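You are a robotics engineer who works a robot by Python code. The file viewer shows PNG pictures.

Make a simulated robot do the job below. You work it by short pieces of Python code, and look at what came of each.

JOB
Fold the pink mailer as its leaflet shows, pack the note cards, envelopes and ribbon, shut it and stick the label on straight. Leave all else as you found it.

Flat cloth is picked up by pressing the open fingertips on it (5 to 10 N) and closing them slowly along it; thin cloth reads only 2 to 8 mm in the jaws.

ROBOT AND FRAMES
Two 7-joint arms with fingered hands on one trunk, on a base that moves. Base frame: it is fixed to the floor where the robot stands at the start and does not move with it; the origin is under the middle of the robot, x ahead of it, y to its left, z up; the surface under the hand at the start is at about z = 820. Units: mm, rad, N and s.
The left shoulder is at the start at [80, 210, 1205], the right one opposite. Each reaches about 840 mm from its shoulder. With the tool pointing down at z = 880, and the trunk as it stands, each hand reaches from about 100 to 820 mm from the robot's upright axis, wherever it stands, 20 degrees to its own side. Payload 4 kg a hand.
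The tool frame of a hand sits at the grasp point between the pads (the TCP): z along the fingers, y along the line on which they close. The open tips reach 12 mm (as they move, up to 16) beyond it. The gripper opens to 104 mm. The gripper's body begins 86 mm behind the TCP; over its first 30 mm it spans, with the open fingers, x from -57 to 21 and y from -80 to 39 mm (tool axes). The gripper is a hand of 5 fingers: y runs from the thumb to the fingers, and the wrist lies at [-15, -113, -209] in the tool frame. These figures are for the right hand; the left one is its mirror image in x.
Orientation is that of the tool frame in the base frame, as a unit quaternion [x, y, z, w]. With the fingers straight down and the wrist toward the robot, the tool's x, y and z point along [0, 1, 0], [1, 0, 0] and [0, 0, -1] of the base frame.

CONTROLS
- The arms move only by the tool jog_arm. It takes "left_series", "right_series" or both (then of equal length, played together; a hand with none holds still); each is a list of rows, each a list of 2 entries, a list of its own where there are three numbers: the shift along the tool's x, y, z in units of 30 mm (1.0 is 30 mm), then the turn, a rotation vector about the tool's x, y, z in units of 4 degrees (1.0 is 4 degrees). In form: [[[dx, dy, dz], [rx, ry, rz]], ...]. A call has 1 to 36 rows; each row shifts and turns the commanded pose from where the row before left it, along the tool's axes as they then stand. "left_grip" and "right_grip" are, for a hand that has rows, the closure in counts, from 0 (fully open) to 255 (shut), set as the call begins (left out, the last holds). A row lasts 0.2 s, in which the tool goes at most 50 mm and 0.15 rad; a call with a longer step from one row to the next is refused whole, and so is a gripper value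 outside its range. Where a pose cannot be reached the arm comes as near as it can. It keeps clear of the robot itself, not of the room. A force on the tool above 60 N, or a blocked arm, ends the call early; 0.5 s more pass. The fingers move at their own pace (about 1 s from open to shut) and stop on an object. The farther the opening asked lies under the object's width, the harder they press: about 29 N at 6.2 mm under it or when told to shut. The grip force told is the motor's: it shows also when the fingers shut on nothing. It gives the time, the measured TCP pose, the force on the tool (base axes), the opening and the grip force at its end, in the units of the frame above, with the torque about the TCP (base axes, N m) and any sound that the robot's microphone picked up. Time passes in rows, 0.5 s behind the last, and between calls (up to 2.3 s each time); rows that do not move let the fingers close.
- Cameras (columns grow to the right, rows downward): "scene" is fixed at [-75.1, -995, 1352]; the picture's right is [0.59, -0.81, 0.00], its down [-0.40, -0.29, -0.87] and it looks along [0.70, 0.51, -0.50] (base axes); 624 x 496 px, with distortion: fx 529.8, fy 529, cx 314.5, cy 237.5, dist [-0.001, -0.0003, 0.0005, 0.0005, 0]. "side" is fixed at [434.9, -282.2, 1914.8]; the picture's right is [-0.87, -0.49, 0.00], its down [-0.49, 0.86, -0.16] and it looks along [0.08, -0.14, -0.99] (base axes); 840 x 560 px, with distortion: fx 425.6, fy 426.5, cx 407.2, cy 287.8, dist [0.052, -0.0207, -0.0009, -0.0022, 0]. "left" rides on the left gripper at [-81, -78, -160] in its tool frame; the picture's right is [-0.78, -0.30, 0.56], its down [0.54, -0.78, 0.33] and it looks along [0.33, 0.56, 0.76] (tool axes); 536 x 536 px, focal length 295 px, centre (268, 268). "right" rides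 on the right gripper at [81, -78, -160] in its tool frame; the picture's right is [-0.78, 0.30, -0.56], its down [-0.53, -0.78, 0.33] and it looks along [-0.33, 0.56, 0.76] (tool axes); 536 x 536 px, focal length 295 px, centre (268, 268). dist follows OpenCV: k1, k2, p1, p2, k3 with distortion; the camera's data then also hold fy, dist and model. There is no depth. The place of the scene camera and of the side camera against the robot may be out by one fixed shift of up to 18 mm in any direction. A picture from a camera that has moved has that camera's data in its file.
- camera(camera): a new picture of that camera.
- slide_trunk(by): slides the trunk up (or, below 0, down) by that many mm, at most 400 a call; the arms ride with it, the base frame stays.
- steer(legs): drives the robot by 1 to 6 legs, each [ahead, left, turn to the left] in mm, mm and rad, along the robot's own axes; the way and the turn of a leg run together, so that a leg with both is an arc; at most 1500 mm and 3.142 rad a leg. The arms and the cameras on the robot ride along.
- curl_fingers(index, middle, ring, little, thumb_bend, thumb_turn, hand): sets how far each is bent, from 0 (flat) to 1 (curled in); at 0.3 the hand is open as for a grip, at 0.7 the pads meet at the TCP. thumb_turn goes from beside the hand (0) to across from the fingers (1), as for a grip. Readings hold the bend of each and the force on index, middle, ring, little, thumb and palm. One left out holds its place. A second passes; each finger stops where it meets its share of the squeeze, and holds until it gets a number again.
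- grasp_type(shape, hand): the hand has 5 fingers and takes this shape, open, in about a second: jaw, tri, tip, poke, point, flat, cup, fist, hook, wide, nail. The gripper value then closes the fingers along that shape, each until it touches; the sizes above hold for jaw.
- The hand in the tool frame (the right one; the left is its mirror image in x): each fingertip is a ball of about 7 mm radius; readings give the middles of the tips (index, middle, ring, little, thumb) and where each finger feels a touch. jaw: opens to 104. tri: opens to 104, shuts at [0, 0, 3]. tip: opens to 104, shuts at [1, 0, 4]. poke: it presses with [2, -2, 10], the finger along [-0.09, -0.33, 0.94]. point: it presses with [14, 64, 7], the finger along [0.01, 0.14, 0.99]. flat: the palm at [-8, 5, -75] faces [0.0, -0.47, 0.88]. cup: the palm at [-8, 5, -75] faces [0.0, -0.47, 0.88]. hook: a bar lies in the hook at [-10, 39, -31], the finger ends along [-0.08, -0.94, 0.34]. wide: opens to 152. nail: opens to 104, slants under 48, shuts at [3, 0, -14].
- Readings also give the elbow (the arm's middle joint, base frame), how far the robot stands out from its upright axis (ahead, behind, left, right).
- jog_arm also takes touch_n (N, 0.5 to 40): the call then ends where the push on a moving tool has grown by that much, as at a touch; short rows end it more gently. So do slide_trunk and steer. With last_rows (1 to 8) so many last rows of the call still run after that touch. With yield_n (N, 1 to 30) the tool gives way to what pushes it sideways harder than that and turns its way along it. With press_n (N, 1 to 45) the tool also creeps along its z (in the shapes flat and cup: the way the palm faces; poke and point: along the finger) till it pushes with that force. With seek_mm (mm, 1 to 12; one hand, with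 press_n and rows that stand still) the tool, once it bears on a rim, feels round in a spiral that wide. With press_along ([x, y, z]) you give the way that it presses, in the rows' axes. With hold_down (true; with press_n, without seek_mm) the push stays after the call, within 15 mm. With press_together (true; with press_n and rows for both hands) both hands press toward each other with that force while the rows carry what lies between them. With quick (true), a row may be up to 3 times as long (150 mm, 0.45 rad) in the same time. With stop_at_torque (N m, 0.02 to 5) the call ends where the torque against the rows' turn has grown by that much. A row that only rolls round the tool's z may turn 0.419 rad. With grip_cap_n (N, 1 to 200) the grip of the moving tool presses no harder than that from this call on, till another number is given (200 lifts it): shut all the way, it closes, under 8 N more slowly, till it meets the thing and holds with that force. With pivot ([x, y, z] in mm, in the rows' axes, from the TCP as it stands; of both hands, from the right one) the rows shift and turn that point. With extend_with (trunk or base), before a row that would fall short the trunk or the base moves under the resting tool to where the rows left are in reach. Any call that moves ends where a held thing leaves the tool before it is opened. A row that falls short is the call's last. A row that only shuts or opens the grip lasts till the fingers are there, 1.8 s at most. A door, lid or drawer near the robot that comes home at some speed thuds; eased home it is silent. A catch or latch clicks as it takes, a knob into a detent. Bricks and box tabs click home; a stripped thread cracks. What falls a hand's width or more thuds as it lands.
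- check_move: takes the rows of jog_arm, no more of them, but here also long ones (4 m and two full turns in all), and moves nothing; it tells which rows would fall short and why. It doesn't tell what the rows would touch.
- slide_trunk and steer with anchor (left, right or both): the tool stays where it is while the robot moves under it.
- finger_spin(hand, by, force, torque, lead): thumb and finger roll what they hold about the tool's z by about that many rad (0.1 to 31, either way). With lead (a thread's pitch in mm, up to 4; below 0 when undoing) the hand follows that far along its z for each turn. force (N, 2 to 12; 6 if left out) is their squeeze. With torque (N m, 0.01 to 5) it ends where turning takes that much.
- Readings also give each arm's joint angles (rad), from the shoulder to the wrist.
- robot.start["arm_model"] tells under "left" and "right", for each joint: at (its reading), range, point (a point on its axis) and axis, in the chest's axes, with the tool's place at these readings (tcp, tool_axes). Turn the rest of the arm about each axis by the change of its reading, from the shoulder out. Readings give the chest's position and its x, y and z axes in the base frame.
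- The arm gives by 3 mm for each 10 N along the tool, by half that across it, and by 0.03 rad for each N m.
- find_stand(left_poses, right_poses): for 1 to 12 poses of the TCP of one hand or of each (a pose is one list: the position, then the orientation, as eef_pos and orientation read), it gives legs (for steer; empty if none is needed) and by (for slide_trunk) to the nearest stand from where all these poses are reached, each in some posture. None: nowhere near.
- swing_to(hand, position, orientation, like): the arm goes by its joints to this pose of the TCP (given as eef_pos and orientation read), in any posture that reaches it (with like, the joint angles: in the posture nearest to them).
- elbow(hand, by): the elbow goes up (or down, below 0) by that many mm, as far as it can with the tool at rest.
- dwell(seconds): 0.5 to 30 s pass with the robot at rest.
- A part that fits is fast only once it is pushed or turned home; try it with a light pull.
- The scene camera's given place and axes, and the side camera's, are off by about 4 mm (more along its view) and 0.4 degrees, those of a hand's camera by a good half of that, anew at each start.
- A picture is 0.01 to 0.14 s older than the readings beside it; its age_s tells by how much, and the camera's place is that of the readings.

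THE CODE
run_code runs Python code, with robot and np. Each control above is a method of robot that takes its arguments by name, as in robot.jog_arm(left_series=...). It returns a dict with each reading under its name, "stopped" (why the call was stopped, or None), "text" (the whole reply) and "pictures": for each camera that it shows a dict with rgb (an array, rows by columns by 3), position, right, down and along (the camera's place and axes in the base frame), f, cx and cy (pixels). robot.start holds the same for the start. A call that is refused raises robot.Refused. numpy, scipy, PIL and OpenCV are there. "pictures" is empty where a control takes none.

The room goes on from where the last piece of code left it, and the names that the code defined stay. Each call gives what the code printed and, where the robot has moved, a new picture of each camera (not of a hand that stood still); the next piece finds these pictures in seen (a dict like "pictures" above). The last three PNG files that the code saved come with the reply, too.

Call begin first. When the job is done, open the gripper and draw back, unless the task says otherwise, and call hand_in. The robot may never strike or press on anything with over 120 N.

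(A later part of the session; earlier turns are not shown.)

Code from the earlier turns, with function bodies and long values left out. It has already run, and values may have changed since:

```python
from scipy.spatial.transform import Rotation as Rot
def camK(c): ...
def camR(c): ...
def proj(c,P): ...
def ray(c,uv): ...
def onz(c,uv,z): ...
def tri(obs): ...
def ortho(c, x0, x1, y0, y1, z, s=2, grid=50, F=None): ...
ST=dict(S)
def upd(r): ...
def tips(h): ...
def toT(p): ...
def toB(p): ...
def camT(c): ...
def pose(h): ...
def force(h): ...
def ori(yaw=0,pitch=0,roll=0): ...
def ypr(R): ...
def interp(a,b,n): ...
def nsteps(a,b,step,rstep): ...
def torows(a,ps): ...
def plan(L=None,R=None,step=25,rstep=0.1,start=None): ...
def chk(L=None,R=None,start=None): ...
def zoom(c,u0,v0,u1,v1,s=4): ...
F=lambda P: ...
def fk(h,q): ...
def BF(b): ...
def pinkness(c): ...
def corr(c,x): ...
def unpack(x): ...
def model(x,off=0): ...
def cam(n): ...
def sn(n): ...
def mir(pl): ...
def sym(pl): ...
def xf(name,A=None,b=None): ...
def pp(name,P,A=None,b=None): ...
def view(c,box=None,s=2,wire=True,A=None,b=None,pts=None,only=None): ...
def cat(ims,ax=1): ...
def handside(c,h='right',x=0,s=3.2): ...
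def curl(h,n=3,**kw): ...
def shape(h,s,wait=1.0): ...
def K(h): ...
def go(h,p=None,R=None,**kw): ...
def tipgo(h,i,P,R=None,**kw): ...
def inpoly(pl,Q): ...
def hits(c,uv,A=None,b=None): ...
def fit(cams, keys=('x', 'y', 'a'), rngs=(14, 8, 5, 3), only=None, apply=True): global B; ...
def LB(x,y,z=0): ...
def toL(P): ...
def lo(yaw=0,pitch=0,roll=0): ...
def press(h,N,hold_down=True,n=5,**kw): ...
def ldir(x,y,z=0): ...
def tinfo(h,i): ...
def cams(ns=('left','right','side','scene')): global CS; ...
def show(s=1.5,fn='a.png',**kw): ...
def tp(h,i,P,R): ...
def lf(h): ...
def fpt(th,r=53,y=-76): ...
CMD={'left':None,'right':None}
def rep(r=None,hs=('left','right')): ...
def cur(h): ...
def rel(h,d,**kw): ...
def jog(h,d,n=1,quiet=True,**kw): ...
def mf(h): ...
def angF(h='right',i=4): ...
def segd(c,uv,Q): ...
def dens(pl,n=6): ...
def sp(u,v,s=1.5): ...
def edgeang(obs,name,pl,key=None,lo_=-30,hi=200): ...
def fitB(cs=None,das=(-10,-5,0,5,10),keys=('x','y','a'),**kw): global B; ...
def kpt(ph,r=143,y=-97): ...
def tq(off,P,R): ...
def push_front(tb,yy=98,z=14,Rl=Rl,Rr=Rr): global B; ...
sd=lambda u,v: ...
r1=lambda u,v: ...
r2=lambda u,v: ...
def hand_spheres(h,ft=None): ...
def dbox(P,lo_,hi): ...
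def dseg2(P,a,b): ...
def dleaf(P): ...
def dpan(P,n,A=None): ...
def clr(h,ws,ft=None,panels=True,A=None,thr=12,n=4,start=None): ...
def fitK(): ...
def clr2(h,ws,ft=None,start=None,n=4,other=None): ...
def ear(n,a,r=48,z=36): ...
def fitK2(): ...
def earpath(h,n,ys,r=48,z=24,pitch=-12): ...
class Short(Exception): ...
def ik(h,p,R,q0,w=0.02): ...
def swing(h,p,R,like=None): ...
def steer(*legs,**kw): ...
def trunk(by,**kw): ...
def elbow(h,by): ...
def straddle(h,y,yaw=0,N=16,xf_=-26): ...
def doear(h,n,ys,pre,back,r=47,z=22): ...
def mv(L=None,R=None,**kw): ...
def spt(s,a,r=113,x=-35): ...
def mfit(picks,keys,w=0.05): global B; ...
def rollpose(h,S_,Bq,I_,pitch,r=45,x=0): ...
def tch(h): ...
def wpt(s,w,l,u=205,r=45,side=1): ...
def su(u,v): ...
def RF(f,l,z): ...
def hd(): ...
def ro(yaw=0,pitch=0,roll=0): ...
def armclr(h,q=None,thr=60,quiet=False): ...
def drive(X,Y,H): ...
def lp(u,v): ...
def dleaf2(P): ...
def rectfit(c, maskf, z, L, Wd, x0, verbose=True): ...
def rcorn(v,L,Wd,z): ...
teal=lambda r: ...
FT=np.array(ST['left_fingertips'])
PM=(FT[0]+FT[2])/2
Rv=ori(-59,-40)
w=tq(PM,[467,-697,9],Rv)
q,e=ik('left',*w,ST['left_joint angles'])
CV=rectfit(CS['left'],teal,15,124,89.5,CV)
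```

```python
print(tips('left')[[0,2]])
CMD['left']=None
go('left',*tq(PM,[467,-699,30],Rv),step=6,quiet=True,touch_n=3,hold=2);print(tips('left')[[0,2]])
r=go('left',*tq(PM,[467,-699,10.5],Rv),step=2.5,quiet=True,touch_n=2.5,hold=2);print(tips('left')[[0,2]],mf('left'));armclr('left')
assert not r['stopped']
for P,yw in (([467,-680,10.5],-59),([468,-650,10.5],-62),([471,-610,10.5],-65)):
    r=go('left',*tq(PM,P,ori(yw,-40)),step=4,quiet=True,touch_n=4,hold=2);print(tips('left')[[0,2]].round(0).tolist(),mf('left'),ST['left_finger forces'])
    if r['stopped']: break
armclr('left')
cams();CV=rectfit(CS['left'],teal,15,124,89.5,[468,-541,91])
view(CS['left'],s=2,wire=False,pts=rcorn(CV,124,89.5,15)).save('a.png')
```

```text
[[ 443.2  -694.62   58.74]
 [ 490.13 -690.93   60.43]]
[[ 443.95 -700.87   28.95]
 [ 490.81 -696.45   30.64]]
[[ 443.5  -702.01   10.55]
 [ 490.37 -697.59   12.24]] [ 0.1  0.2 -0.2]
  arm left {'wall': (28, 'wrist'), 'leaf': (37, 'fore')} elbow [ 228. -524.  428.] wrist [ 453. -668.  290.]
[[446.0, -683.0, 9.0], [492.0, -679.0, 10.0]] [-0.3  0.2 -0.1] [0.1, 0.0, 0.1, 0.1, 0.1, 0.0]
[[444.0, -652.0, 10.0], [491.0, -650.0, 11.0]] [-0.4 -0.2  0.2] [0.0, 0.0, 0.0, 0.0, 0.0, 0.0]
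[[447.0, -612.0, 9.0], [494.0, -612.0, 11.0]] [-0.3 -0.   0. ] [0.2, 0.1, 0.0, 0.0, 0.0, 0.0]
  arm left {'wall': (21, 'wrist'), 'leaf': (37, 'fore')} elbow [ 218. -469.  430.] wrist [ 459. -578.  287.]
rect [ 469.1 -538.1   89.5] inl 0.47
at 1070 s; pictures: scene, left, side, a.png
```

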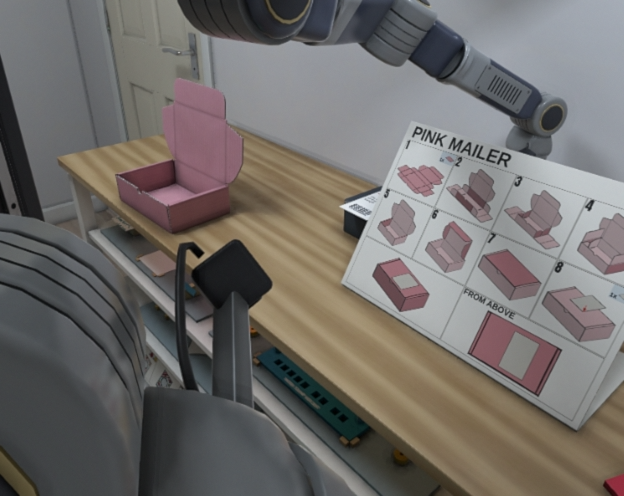

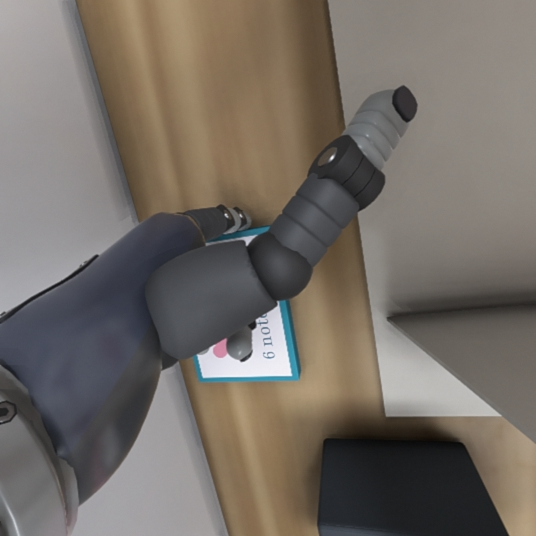

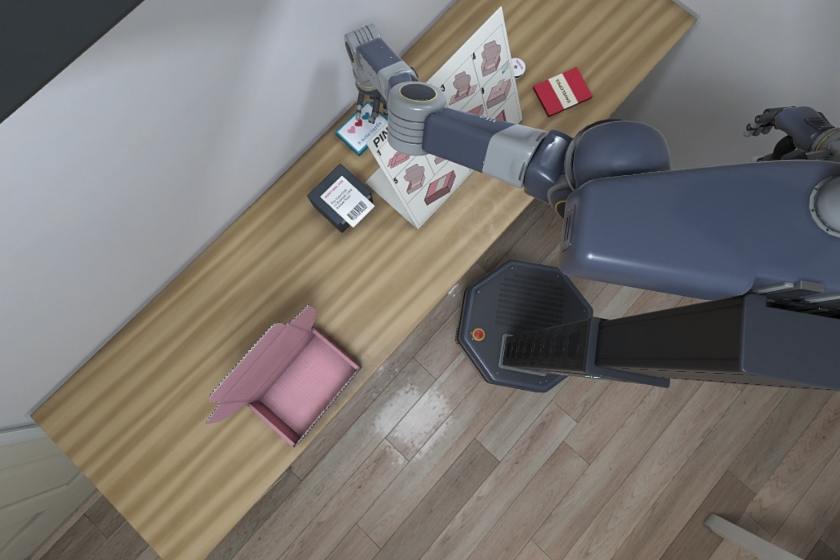

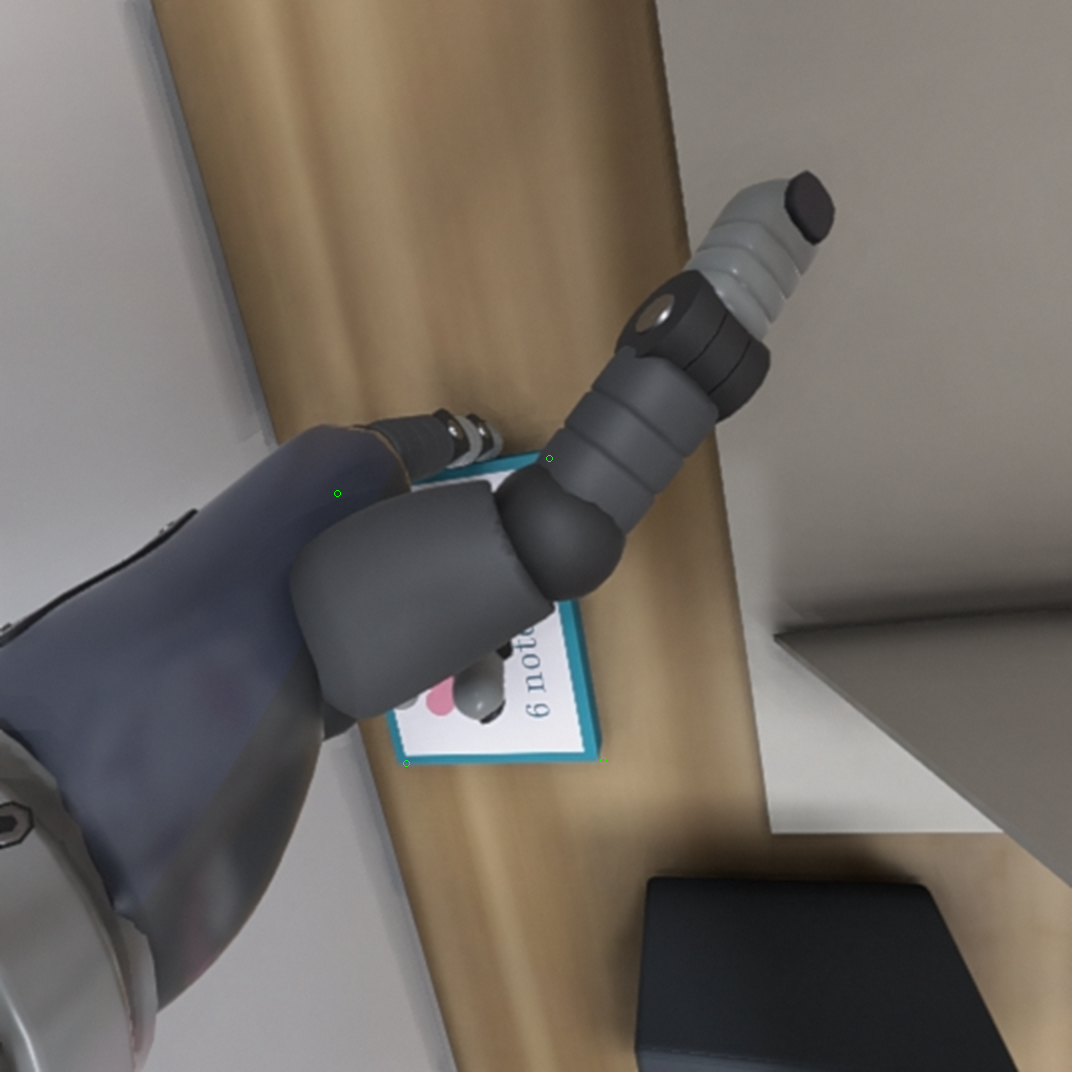

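```python
print('disp corner',onz(CS['left'],[[325,439],[462,442]],0).round(0),'wall',onz(CS['left'],[[77,3],[227,533]],0).round(0),ST['left_fingertips'][4],tips('left')[4])
def pushto(L,yw0=-65):
    for x,y,hh in L:
        w=tq(PM,[x,y,10.5],ori(yw0+hh,-40));q,e=ik('left',*w,ST['left_joint angles']);o=armclr('left',q,quiet=True);b=clr('left',w,thr=14,panels=False)
        if e>0.1 or q[3]<0.25 or min([v[0] for v in o.values()]+[99])<10: print('skip',q.round(2),o);return False
        r=go('left',*w,step=4,quiet=True,touch_n=4,hold=2);print(tips('left')[[0,2]].round(0).tolist(),mf('left'),ST['left_finger forces'],o)
        if r['stopped']: return False
    return True
def cardlook(x0):
    global CV
    cams();CV=rectfit(CS['left'],teal,15,124,89.5,x0)
    view(CS['left'],s=2,wire=False,pts=rcorn(CV,124,89.5,15)).save('a.png')
pushto([(473,-580,-1),(475,-550,-1)]);cardlook([475,-478,89])
```

```text
disp corner [[ 417. -406.    0.]
 [ 309. -407.    0.]] wall [[ 547. -794.    0.]
 [ 544. -279.    0.]] [-101.3, 2.5, -82.9] [ 358.17 -638.34  116.39]
  clr left {'table': (2.7, 'f0', 0)}
[[448.0, -580.0, 8.0], [495.0, -581.0, 10.0]] [0.2 0.1 0.6] [0.2, 0.1, 0.0, 0.1, 0.0, 0.0] {'wall': (17, 'wrist'), 'leaf': (38, 'fore')}
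  clr left {'table': (2.7, 'f0', 0)}
[[451.0, -551.0, 9.0], [498.0, -552.0, 10.0]] [-0.4 -0.5  0. ] [0.1, 0.0, 0.0, 0.0, 0.1, 0.1] {'wall': (14, 'wrist'), 'leaf': (37, 'fore')}
rect [ 472.5 -477.8   88.4] inl 0.42
at 1074 s; pictures: scene, left, side, a.png
```

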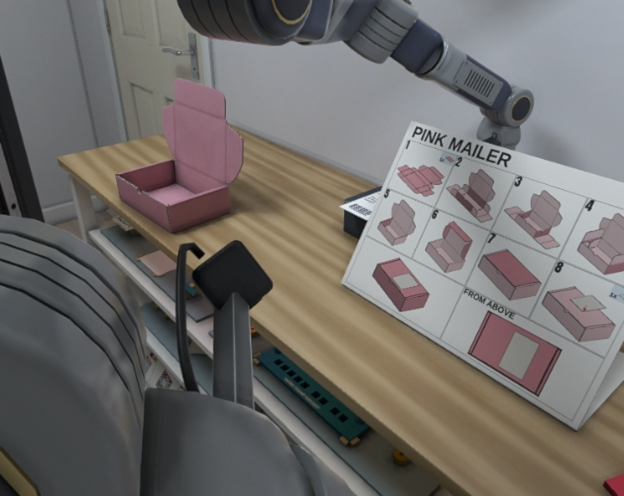

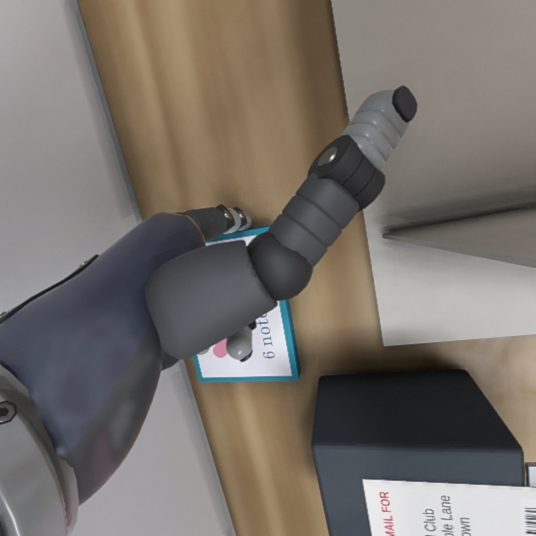

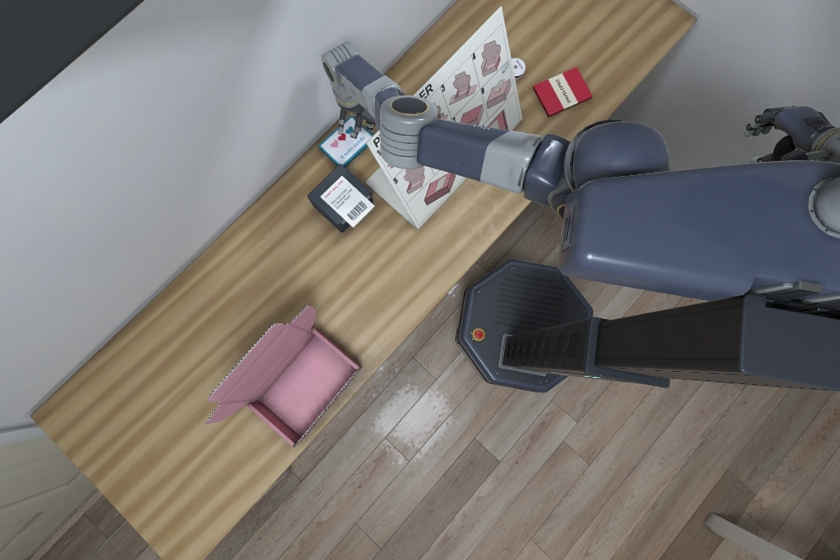

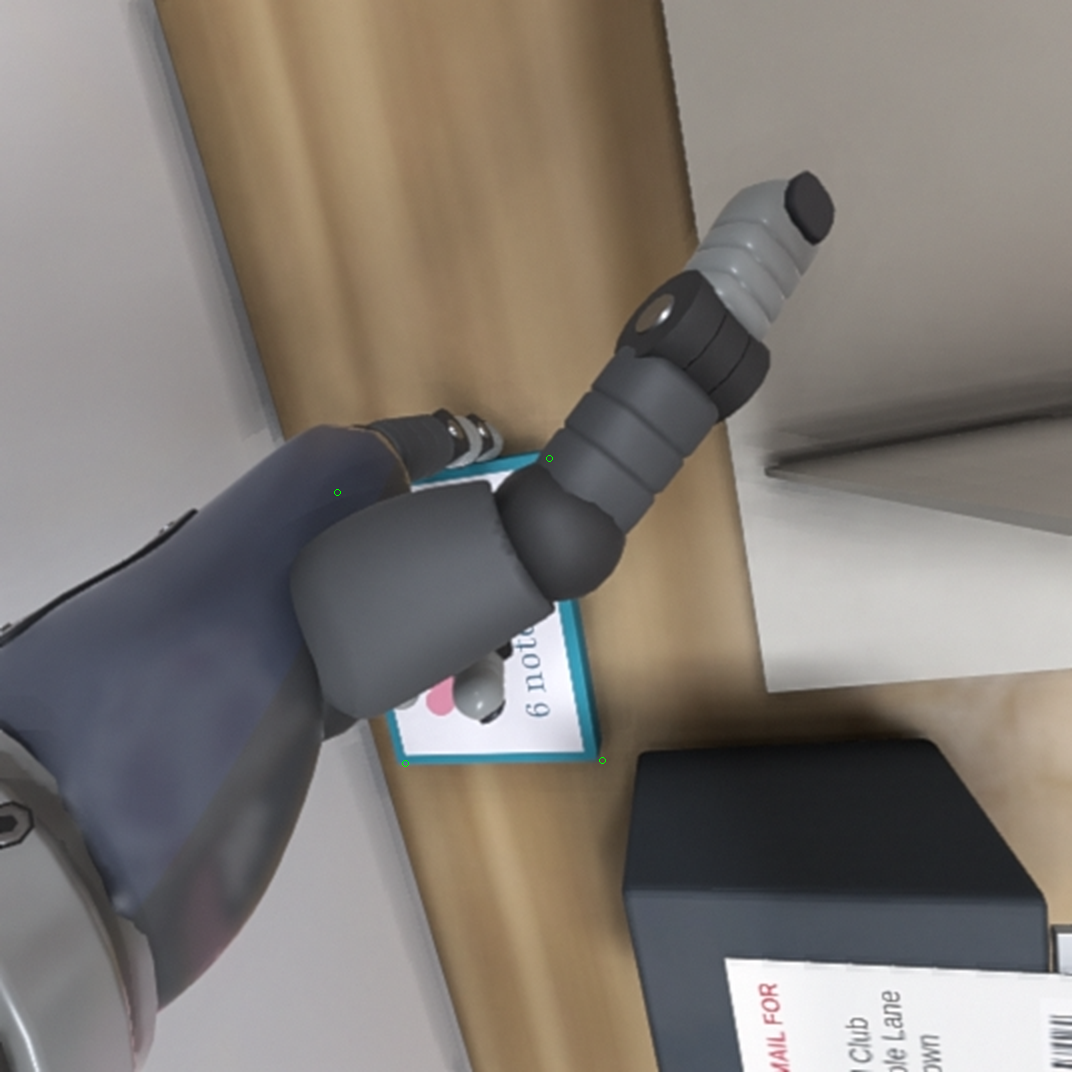

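```python
pushto([(474,-510,0),(474,-470,0)])
go('left',*tq(PM,[470,-482,30],ori(-65,-40)),step=4,quiet=True,touch_n=3)
a=np.radians(hd());d=np.array([-3,200.])
r=steer([d@[np.cos(a),np.sin(a)],d@[-np.sin(a),np.cos(a)],0],anchor='left');print(RF(0,0,0));armclr('left')
print(tips('left')[[0,2]].round(0).tolist())
go('left',*tq(PM,[474,-483,30],ori(-65,-40)),step=4,quiet=True,touch_n=3)
cardlook([474,-398,90])
```

```text
clr left {'table': (2.7, 'f0', 0)}
[[452.0, -512.0, 10.0], [499.0, -512.0, 12.0]] [-0.3 -0.5  0.1] [0.0, 0.0, 0.1, 0.1, 0.0, 0.1] {'wall': (15, 'wrist'), 'leaf': (36, 'fore')}
  clr left {'table': (2.7, 'f0', 0)}
[[451.0, -471.0, 7.0], [498.0, -471.0, 9.0]] [ 0.  -0.   0.2] [0.0, 0.0, 0.0, 0.1, 0.0, 0.0] {'wall': (15, 'wrist'), 'leaf': (34, 'fore')}
  left p [ 423.  -416.8   74.1] ypr [-64.7 -39.7   0. ] F [ 0.3  0.6 -0.3] w 125.9 ff [0.1, 0.0, 0.0, 0.1, 0.0, 0.0]
  right p [-264.7 -778.3  250. ] ypr [-41.4   5.1  -0.2] F [ 0.3  0.5 -0.6] w 42.8 ff [0.0, 0.1, 0.1, 0.1, 0.0, 0.0]
  chest [-286.3  -390.44  492.5 ] -57.1
[-289.69 -388.79    0.  ]
  arm left {'wall': (19, 'wrist'), 'leaf': (57, 'fore')} elbow [ 226. -307.  438.] wrist [ 458. -448.  308.]
[[445.0, -483.0, 29.0], [492.0, -484.0, 31.0]]
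rect [ 477.9 -400.2   89.8] inl 0.56
at 1087 s; pictures: scene, right, left, side, a.png
```

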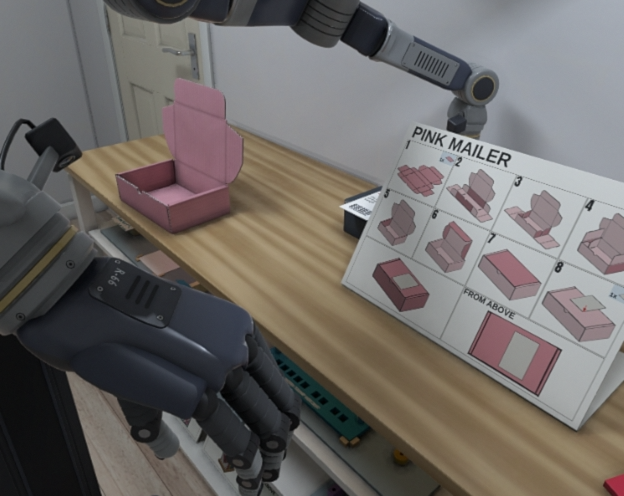

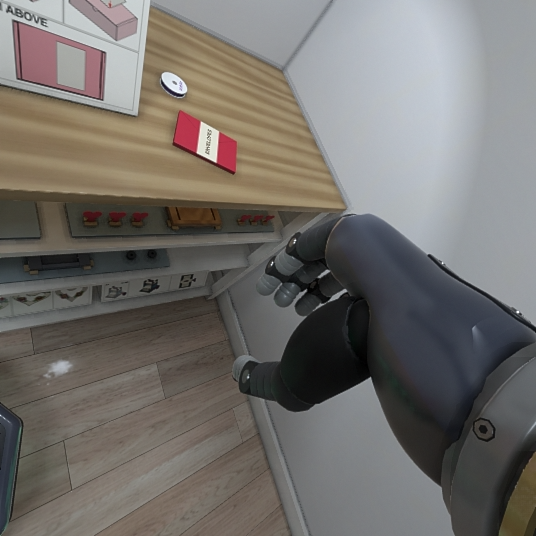

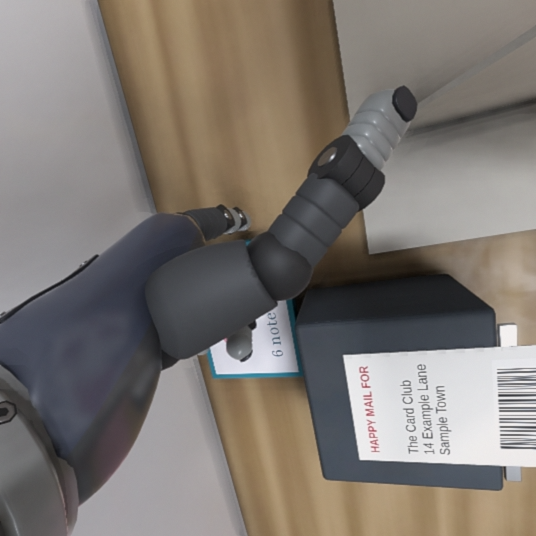

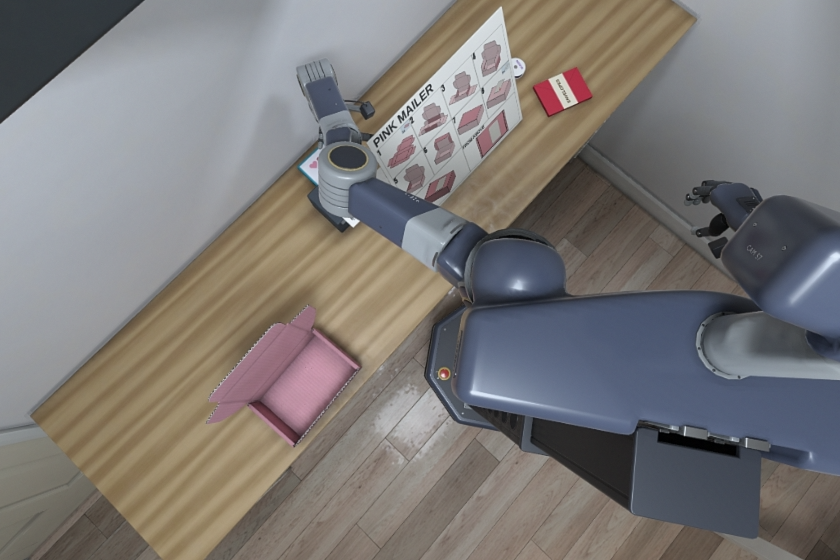

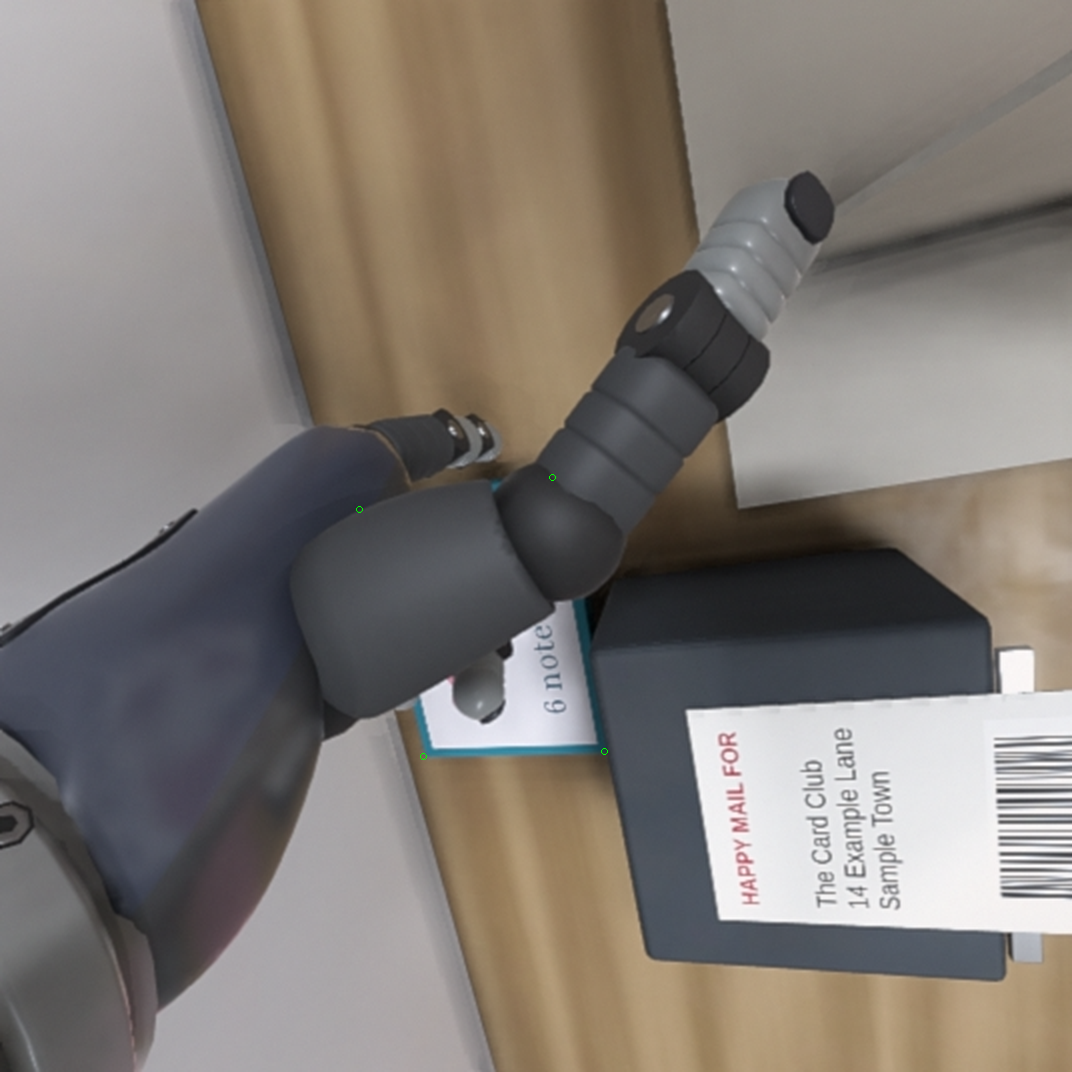

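```python
ok=pushto([(474,-483,0),(474,-440,0),(474,-400,0),(474,-360,0),(474,-325,0)])
cardlook([475,-254,90])
```

```text
clr left {'table': (2.7, 'f0', 0)}
[[450.0, -482.0, 10.0], [498.0, -483.0, 12.0]] [-0.2 -0.   0.1] [0.0, 0.1, 0.0, 0.0, 0.1, 0.0] {'wall': (15, 'wrist'), 'leaf': (40, 'fore')}
  clr left {'table': (2.7, 'f0', 0)}
[[452.0, -439.0, 11.0], [499.0, -439.0, 12.0]] [-0.2 -0.2  0.1] [0.1, 0.1, 0.1, 0.0, 0.1, 0.0] {'wall': (14, 'wrist'), 'leaf': (58, 'fore')}
  clr left {'table': (2.7, 'f0', 0)}
[[450.0, -398.0, 8.0], [497.0, -398.0, 10.0]] [ 0.5 -0.1  0.1] [0.1, 0.0, 0.0, 0.1, 0.0, 0.1] {'wall': (14, 'wrist')}
  clr left {'table': (2.7, 'f0', 0)}
[[452.0, -359.0, 10.0], [499.0, -360.0, 11.0]] [-0.4 -0.3  0.2] [0.1, 0.0, 0.1, 0.0, 0.0, 0.1] {'wall': (13, 'wrist')}
  clr left {'table': (2.7, 'f0', 0)}
[[451.0, -323.0, 9.0], [498.0, -324.0, 11.0]] [-0.  -0.5 -0.2] [0.2, 0.1, 0.0, 0.0, 0.0, 0.1] {'wall': (13, 'wrist')}
rect [ 473.5 -251.6   89.1] inl 0.48
at 1099 s; pictures: scene, left, side, a.png
```

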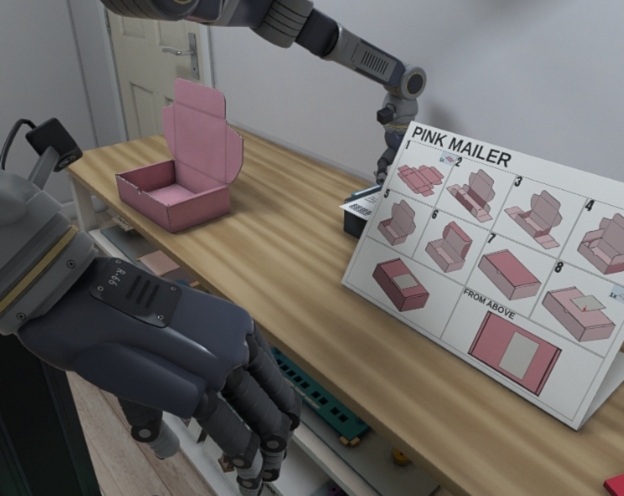

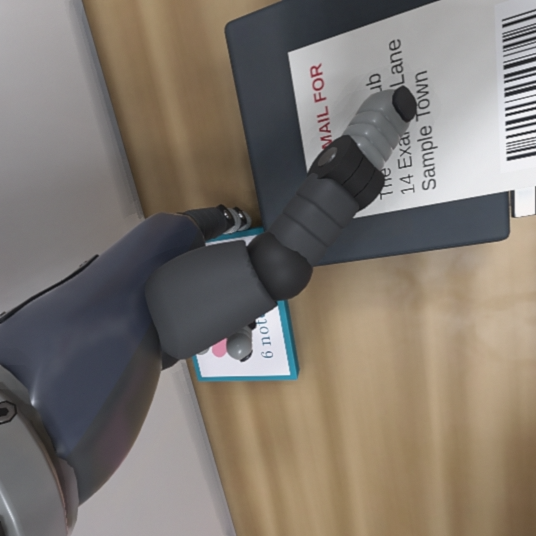

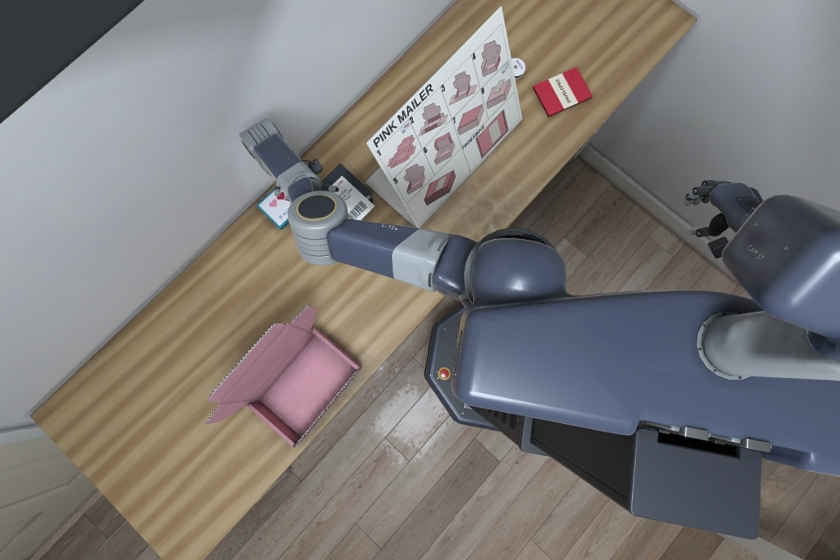

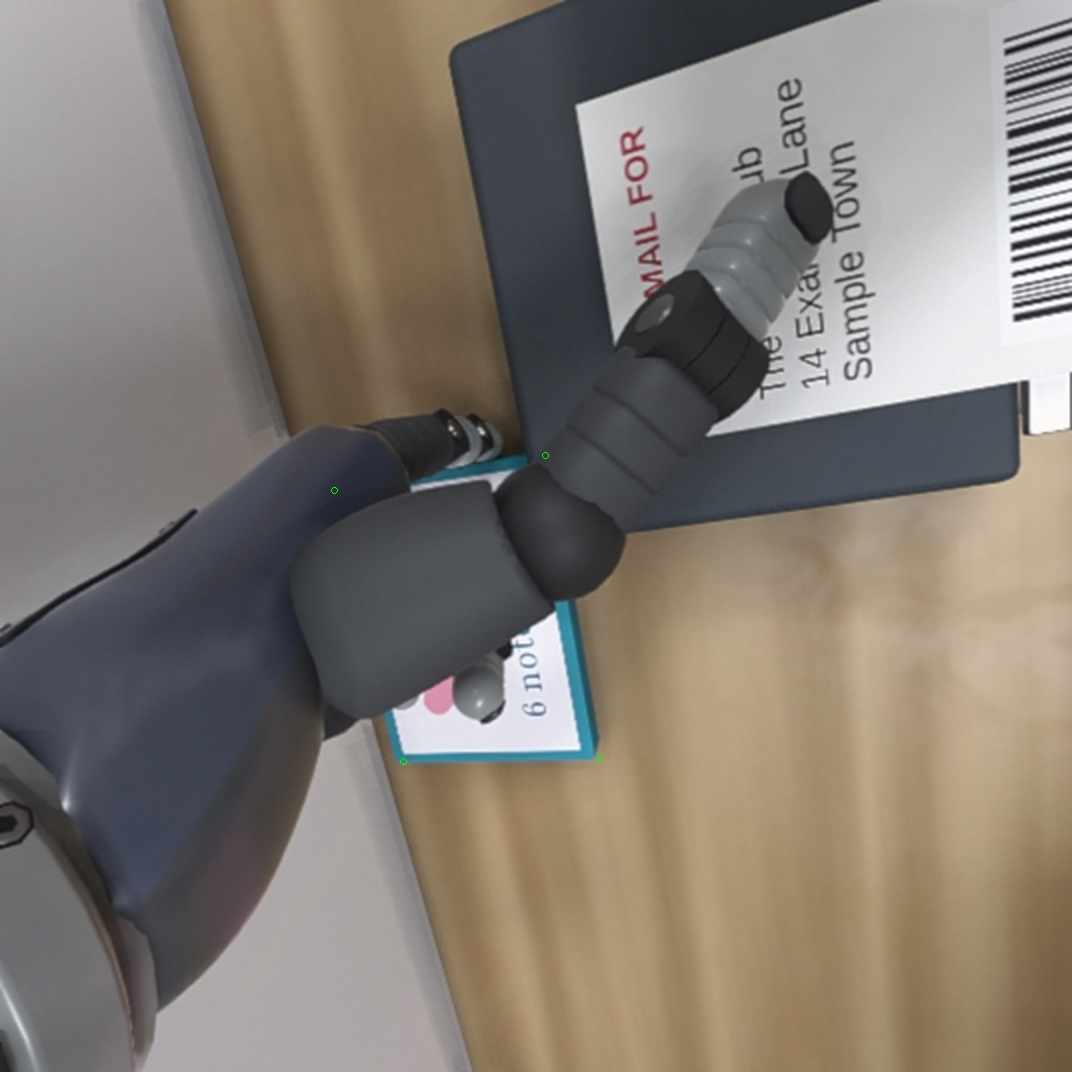

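```python
ok=pushto([(474,-300,4),(473,-275,11),(470,-252,19),(464,-234,25)])
cardlook([435,-170,114])
if ok:
    CMD['left']=None
    rel('left',[0,-4,20],step=5,quiet=True);rel('left',[-25,10,70],step=10,quiet=True);armclr('left')
```

```text
clr left {'table': (2.7, 'f0', 0)}
[[451.0, -300.0, 8.0], [498.0, -297.0, 10.0]] [-0.  -0.2 -0.1] [0.0, 0.1, 0.1, 0.1, 0.0, 0.0] {'wall': (14, 'wrist')}
  clr left {'table': (2.7, 'f0', 0)}
[[450.0, -279.0, 9.0], [496.0, -272.0, 10.0]] [-0.2  0.   0.2] [0.0, 0.0, 0.2, 0.0, 0.0, 0.0] {'wall': (18, 'wrist')}
  clr left {'table': (2.7, 'f0', 0)}
[[448.0, -260.0, 10.0], [493.0, -246.0, 11.0]] [-0.2 -0.1  0.2] [0.0, 0.1, 0.1, 0.0, 0.0, 0.0] {'wall': (25, 'wrist')}
  clr left {'table': (2.7, 'f0', 0)}
[[443.0, -242.0, 9.0], [486.0, -223.0, 10.0]] [-0.1 -0.1 -0. ] [0.0, 0.0, 0.2, 0.0, 0.1, 0.0] {'wall': (33, 'wrist')}
rect [ 447.5 -159.   104. ] inl 0.5
  arm left {'wall': (59, 'wrist')} elbow [ 149. -134.  502.] wrist [ 415. -203.  379.]
at 1109 s; pictures: scene, left, side, a.png
```

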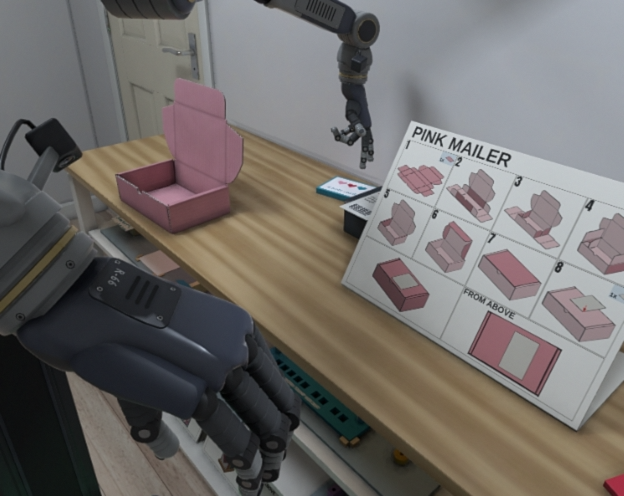

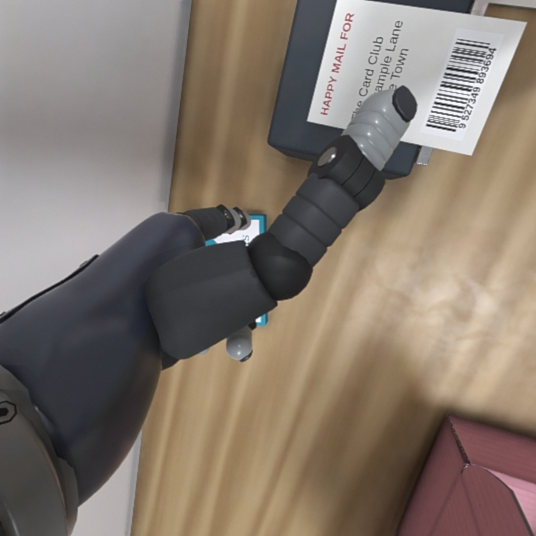

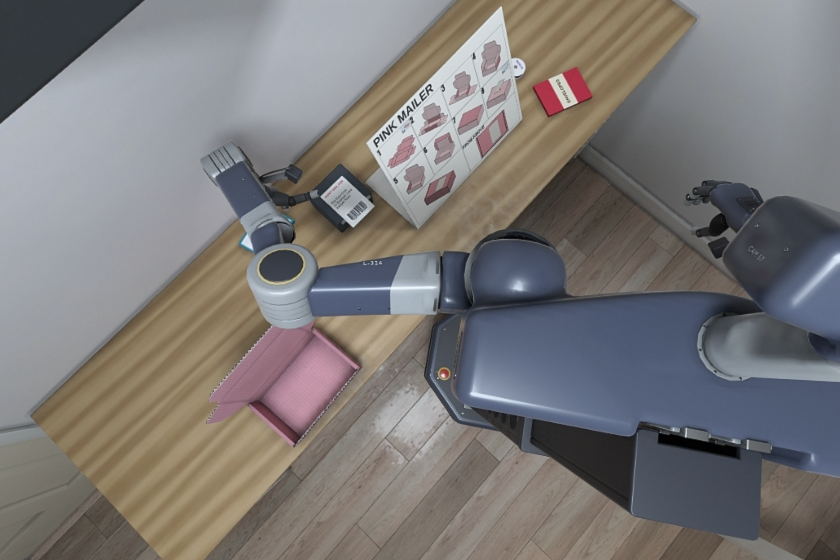

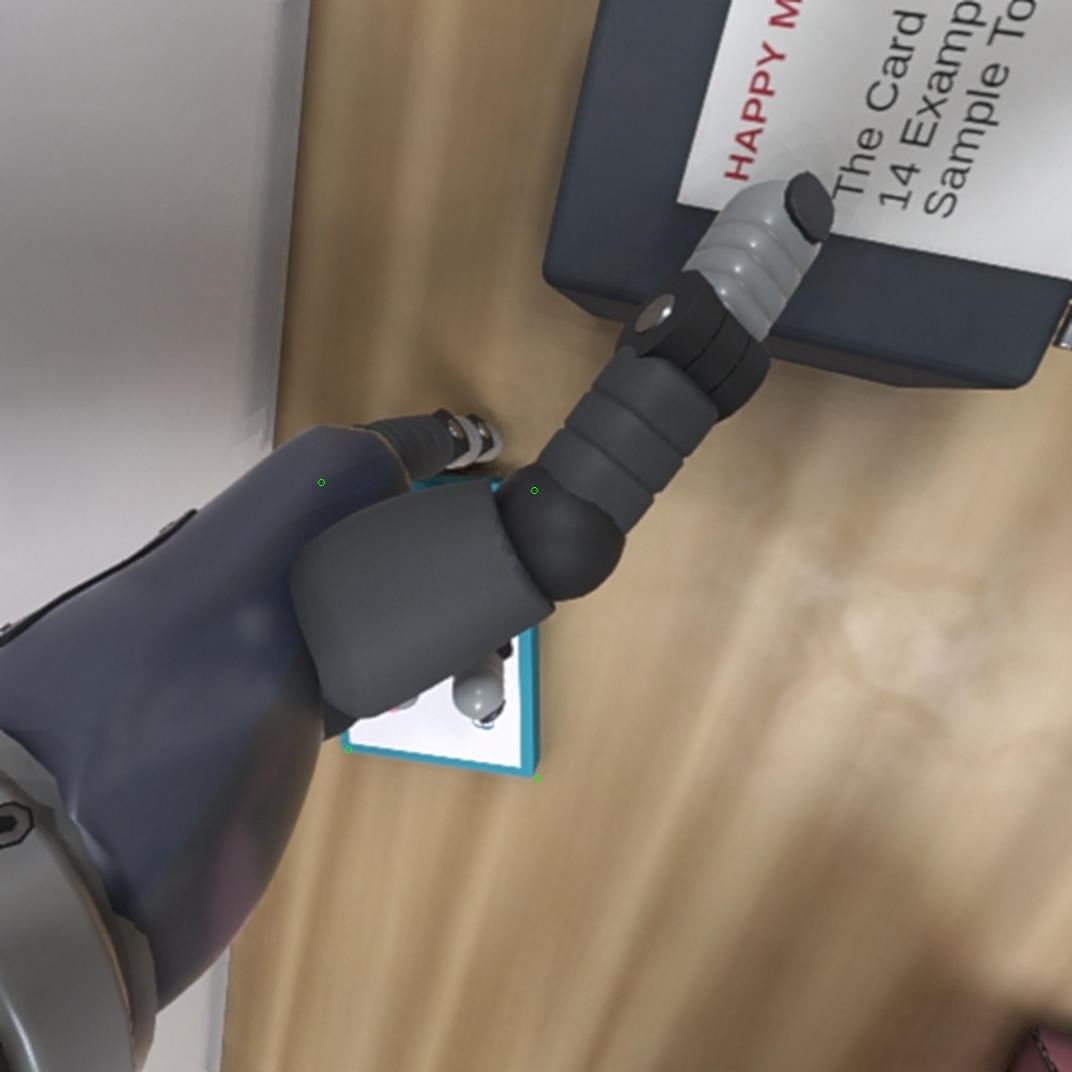

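```python
rel('left',[-20,0,40],step=10,quiet=True)
shape('left','wide',2.5);print(ST['left_fingertips'],ST['left_gripper_width'])
drive(-292,-262,hd());armclr('left')
trunk(-70);armclr('left');print(tips('left').round(0).tolist())
Rg=ori(-76,-3)
w=(np.array([441,-160,80.]),Rg)
q=ST['left_joint angles']
for w_ in (w,(w[0]-[0,0,85],Rg)):
    q,e=ik('left',*w_,q);print(q.round(2),round(e,2));armclr('left',q,thr=90);clr('left',w_,thr=50,start=pose('left'))
r=chk(L=w)
```

```text
[[-7.3, 83.2, -13.7], [11.3, 83.8, -13.2], [27.8, 82.5, -17.7], [46.3, 78.0, -38.2], [-0.3, -83.6, -15.6]] 151.4
  left p [346.2 -54.6 184.7] ypr [-39.8 -40.1   0.1] F [ 0.1 -0.4  0.2] w 151.4 ff [0.1, 0.0, 0.0, 0.0, 0.0, 0.0]
  right p [-265.2 -646.7  250.2] ypr [-41.3   5.2  -0.3] F [ 0.2 -0.8 -0.1] w 42.8 ff [0.0, 0.0, 0.0, 0.0, 0.0, 0.0]
  chest [-290.34 -259.37  493.1 ] -57.5
  axis [-295. -262.    0.]
  arm left {} elbow [127.  12. 534.] wrist [392. -71. 419.]
  left p [346.4 -55.6 115.7] ypr [-39.9 -40.1   0. ] F [ 0.4 -0.2  0. ] w 151.4 ff [0.0, 0.0, 0.0, 0.0, 0.0, 0.0]
  right p [-266.4 -648.2  179.5] ypr [-41.3   5.2  -0.2] F [-0.1 -0.8  1.3] w 42.8 ff [0.0, 0.0, 0.1, 0.0, 0.0, 0.1]
  chest [-290.68 -262.64  424.  ]
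  arm left {} elbow [127.   9. 464.] wrist [392. -74. 349.]
[[397.0, -108.0, 73.0], [409.0, -94.0, 72.0], [421.0, -82.0, 76.0], [441.0, -74.0, 95.0], [305.0, -21.0, 182.0]]
[ 1.69  1.36 -1.69  0.77  2.11 -1.19 -1.42] 0.0
  arm left {'wall': (41, 'wrist'), 'T': (37, 'fore')} elbow [142. -10. 363.] wrist [431. -57. 295.]
  clr left {'wall': (23.3, 'f3', 0)}
[ 1.59  1.2  -1.68  0.54  2.11 -1.14 -1.6 ] 0.0
  arm left {'wall': (41, 'wrist'), 'lid': (42, 'fore'), 'T': (-10, 'fore'), 'WR': (50, 'fore')} elbow [150. -41. 317.] wrist [431. -57. 210.]
  clr left {'table': (-3.2, 'f1', 0), 'wall': (23.3, 'f3', 0)}
every row is in reach
left fingertips at the last pose, as now bent (base frame): [[890.0, -467.0, 909.0], [908.0, -467.0, 908.0], [925.0, -467.0, 912.0], [943.0, -463.0, 933.0], [896.0, -300.0, 919.0]]
at 1117 s; pictures: scene, right, left, side
```

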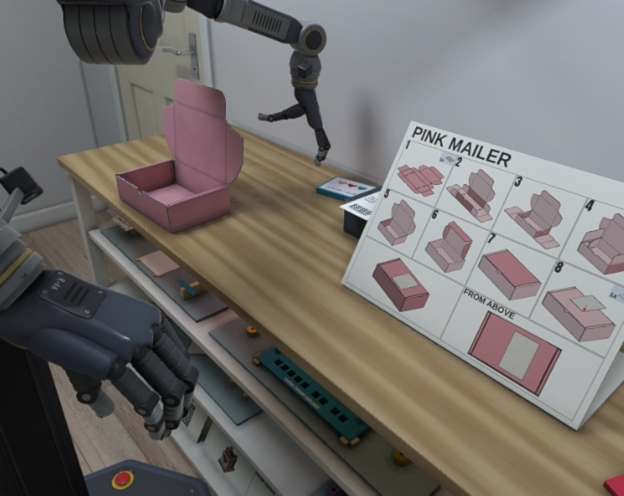

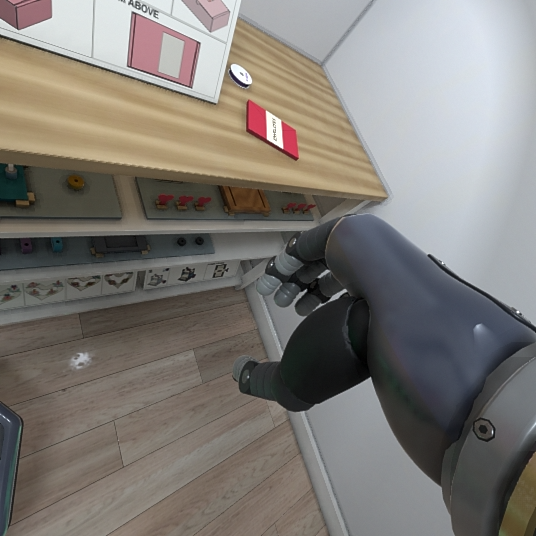

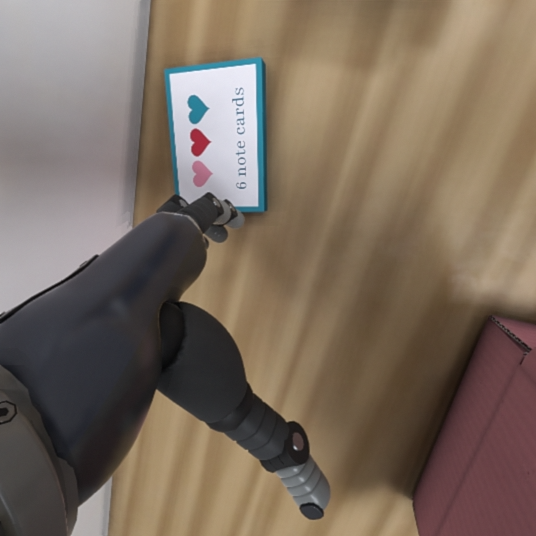

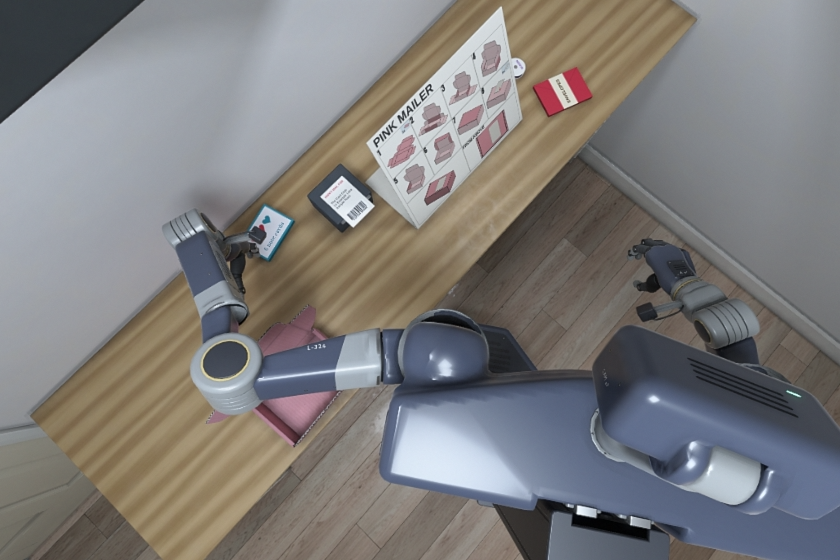

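```python
cams();CV=rectfit(CS['left'],teal,15,124,89.5,CV)
for g in (47,22):
    go('left',hold=6,left_grip=g,quiet=True);print(g,ST['left_fingertips'],ST['left_gripper_width'])
def safe_go(h,p,R,step=10,seg=25,mn=22,up=True,**kw):
    a=cur(h);n=max(1,int(np.ceil(max(np.linalg.norm(p-a[0])/seg,Rot.from_matrix(a[1].T@R).magnitude()/0.2))))
    for w in interp(a,(np.array(p,float),R),n):
        for t in range(2):
            q,e=ik(h,*w,ST[h+'_joint angles']);o=armclr(h,q,quiet=True,thr=60);o.pop('table',None)
            m=min([v[0] for k,v in o.items() if k!='wall']+[99])
            if m<50 and t==0 and up: elbow(h,50)
            else: break
        if m<mn or e>0.3: print('  halt',o,q.round(2),e);return False
        r=go(h,*w,step=step,quiet=True,**kw)
        if r['stopped']: return False
    armclr(h);return True
Rg=ori(CV[2]-180,0.7)
def gpose(h,C,R,z):
    return np.array([C[0],C[1],z])-R@np.array([6 if h=='left' else -6,0,0])
safe_go('left',gpose('left',CV,Rg,110),Rg)
safe_go('left',gpose('left',CV,Rg,45),Rg,touch_n=4)
cams();CV=rectfit(CS['left'],teal,15,124,89.5,CV)
view(CS['left'],s=2,wire=False,pts=np.r_[rcorn(CV,124,89.5,15),tips('left')]).save('a.png')
```

```text
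rect [ 448.9 -161.   104. ] inl 0.42
47 [[-6.0, 68.9, -3.1], [11.2, 68.9, -2.4], [27.6, 70.2, -6.6], [43.6, 67.1, -25.5], [0.2, -68.9, -3.6]] 124.0
22 [[-6.2, 75.8, -9.6], [11.1, 75.8, -7.9], [28.3, 77.5, -10.4], [44.1, 71.1, -31.0], [0.0, -77.0, -8.5]] 139.5
  elbow left [142.  -3. 436.] [1.728, 1.602, -2.04, 0.909, 2.466, -1.066, -1.339]
  arm left {'wall': (44, 'wrist')} elbow [145.  -4. 410.] wrist [428. -45. 315.]
  elbow left [159. -27. 436.] [1.627, 1.567, -2.231, 0.763, 2.815, -1.066, -1.656]
  arm left {'wall': (43, 'wrist'), 'T': (47, 'fore')} elbow [160. -24. 384.] wrist [429. -45. 252.]
rect [ 449.  -158.8  104.1] inl 0.47
at 1134 s; pictures: scene, left, side, a.png
```

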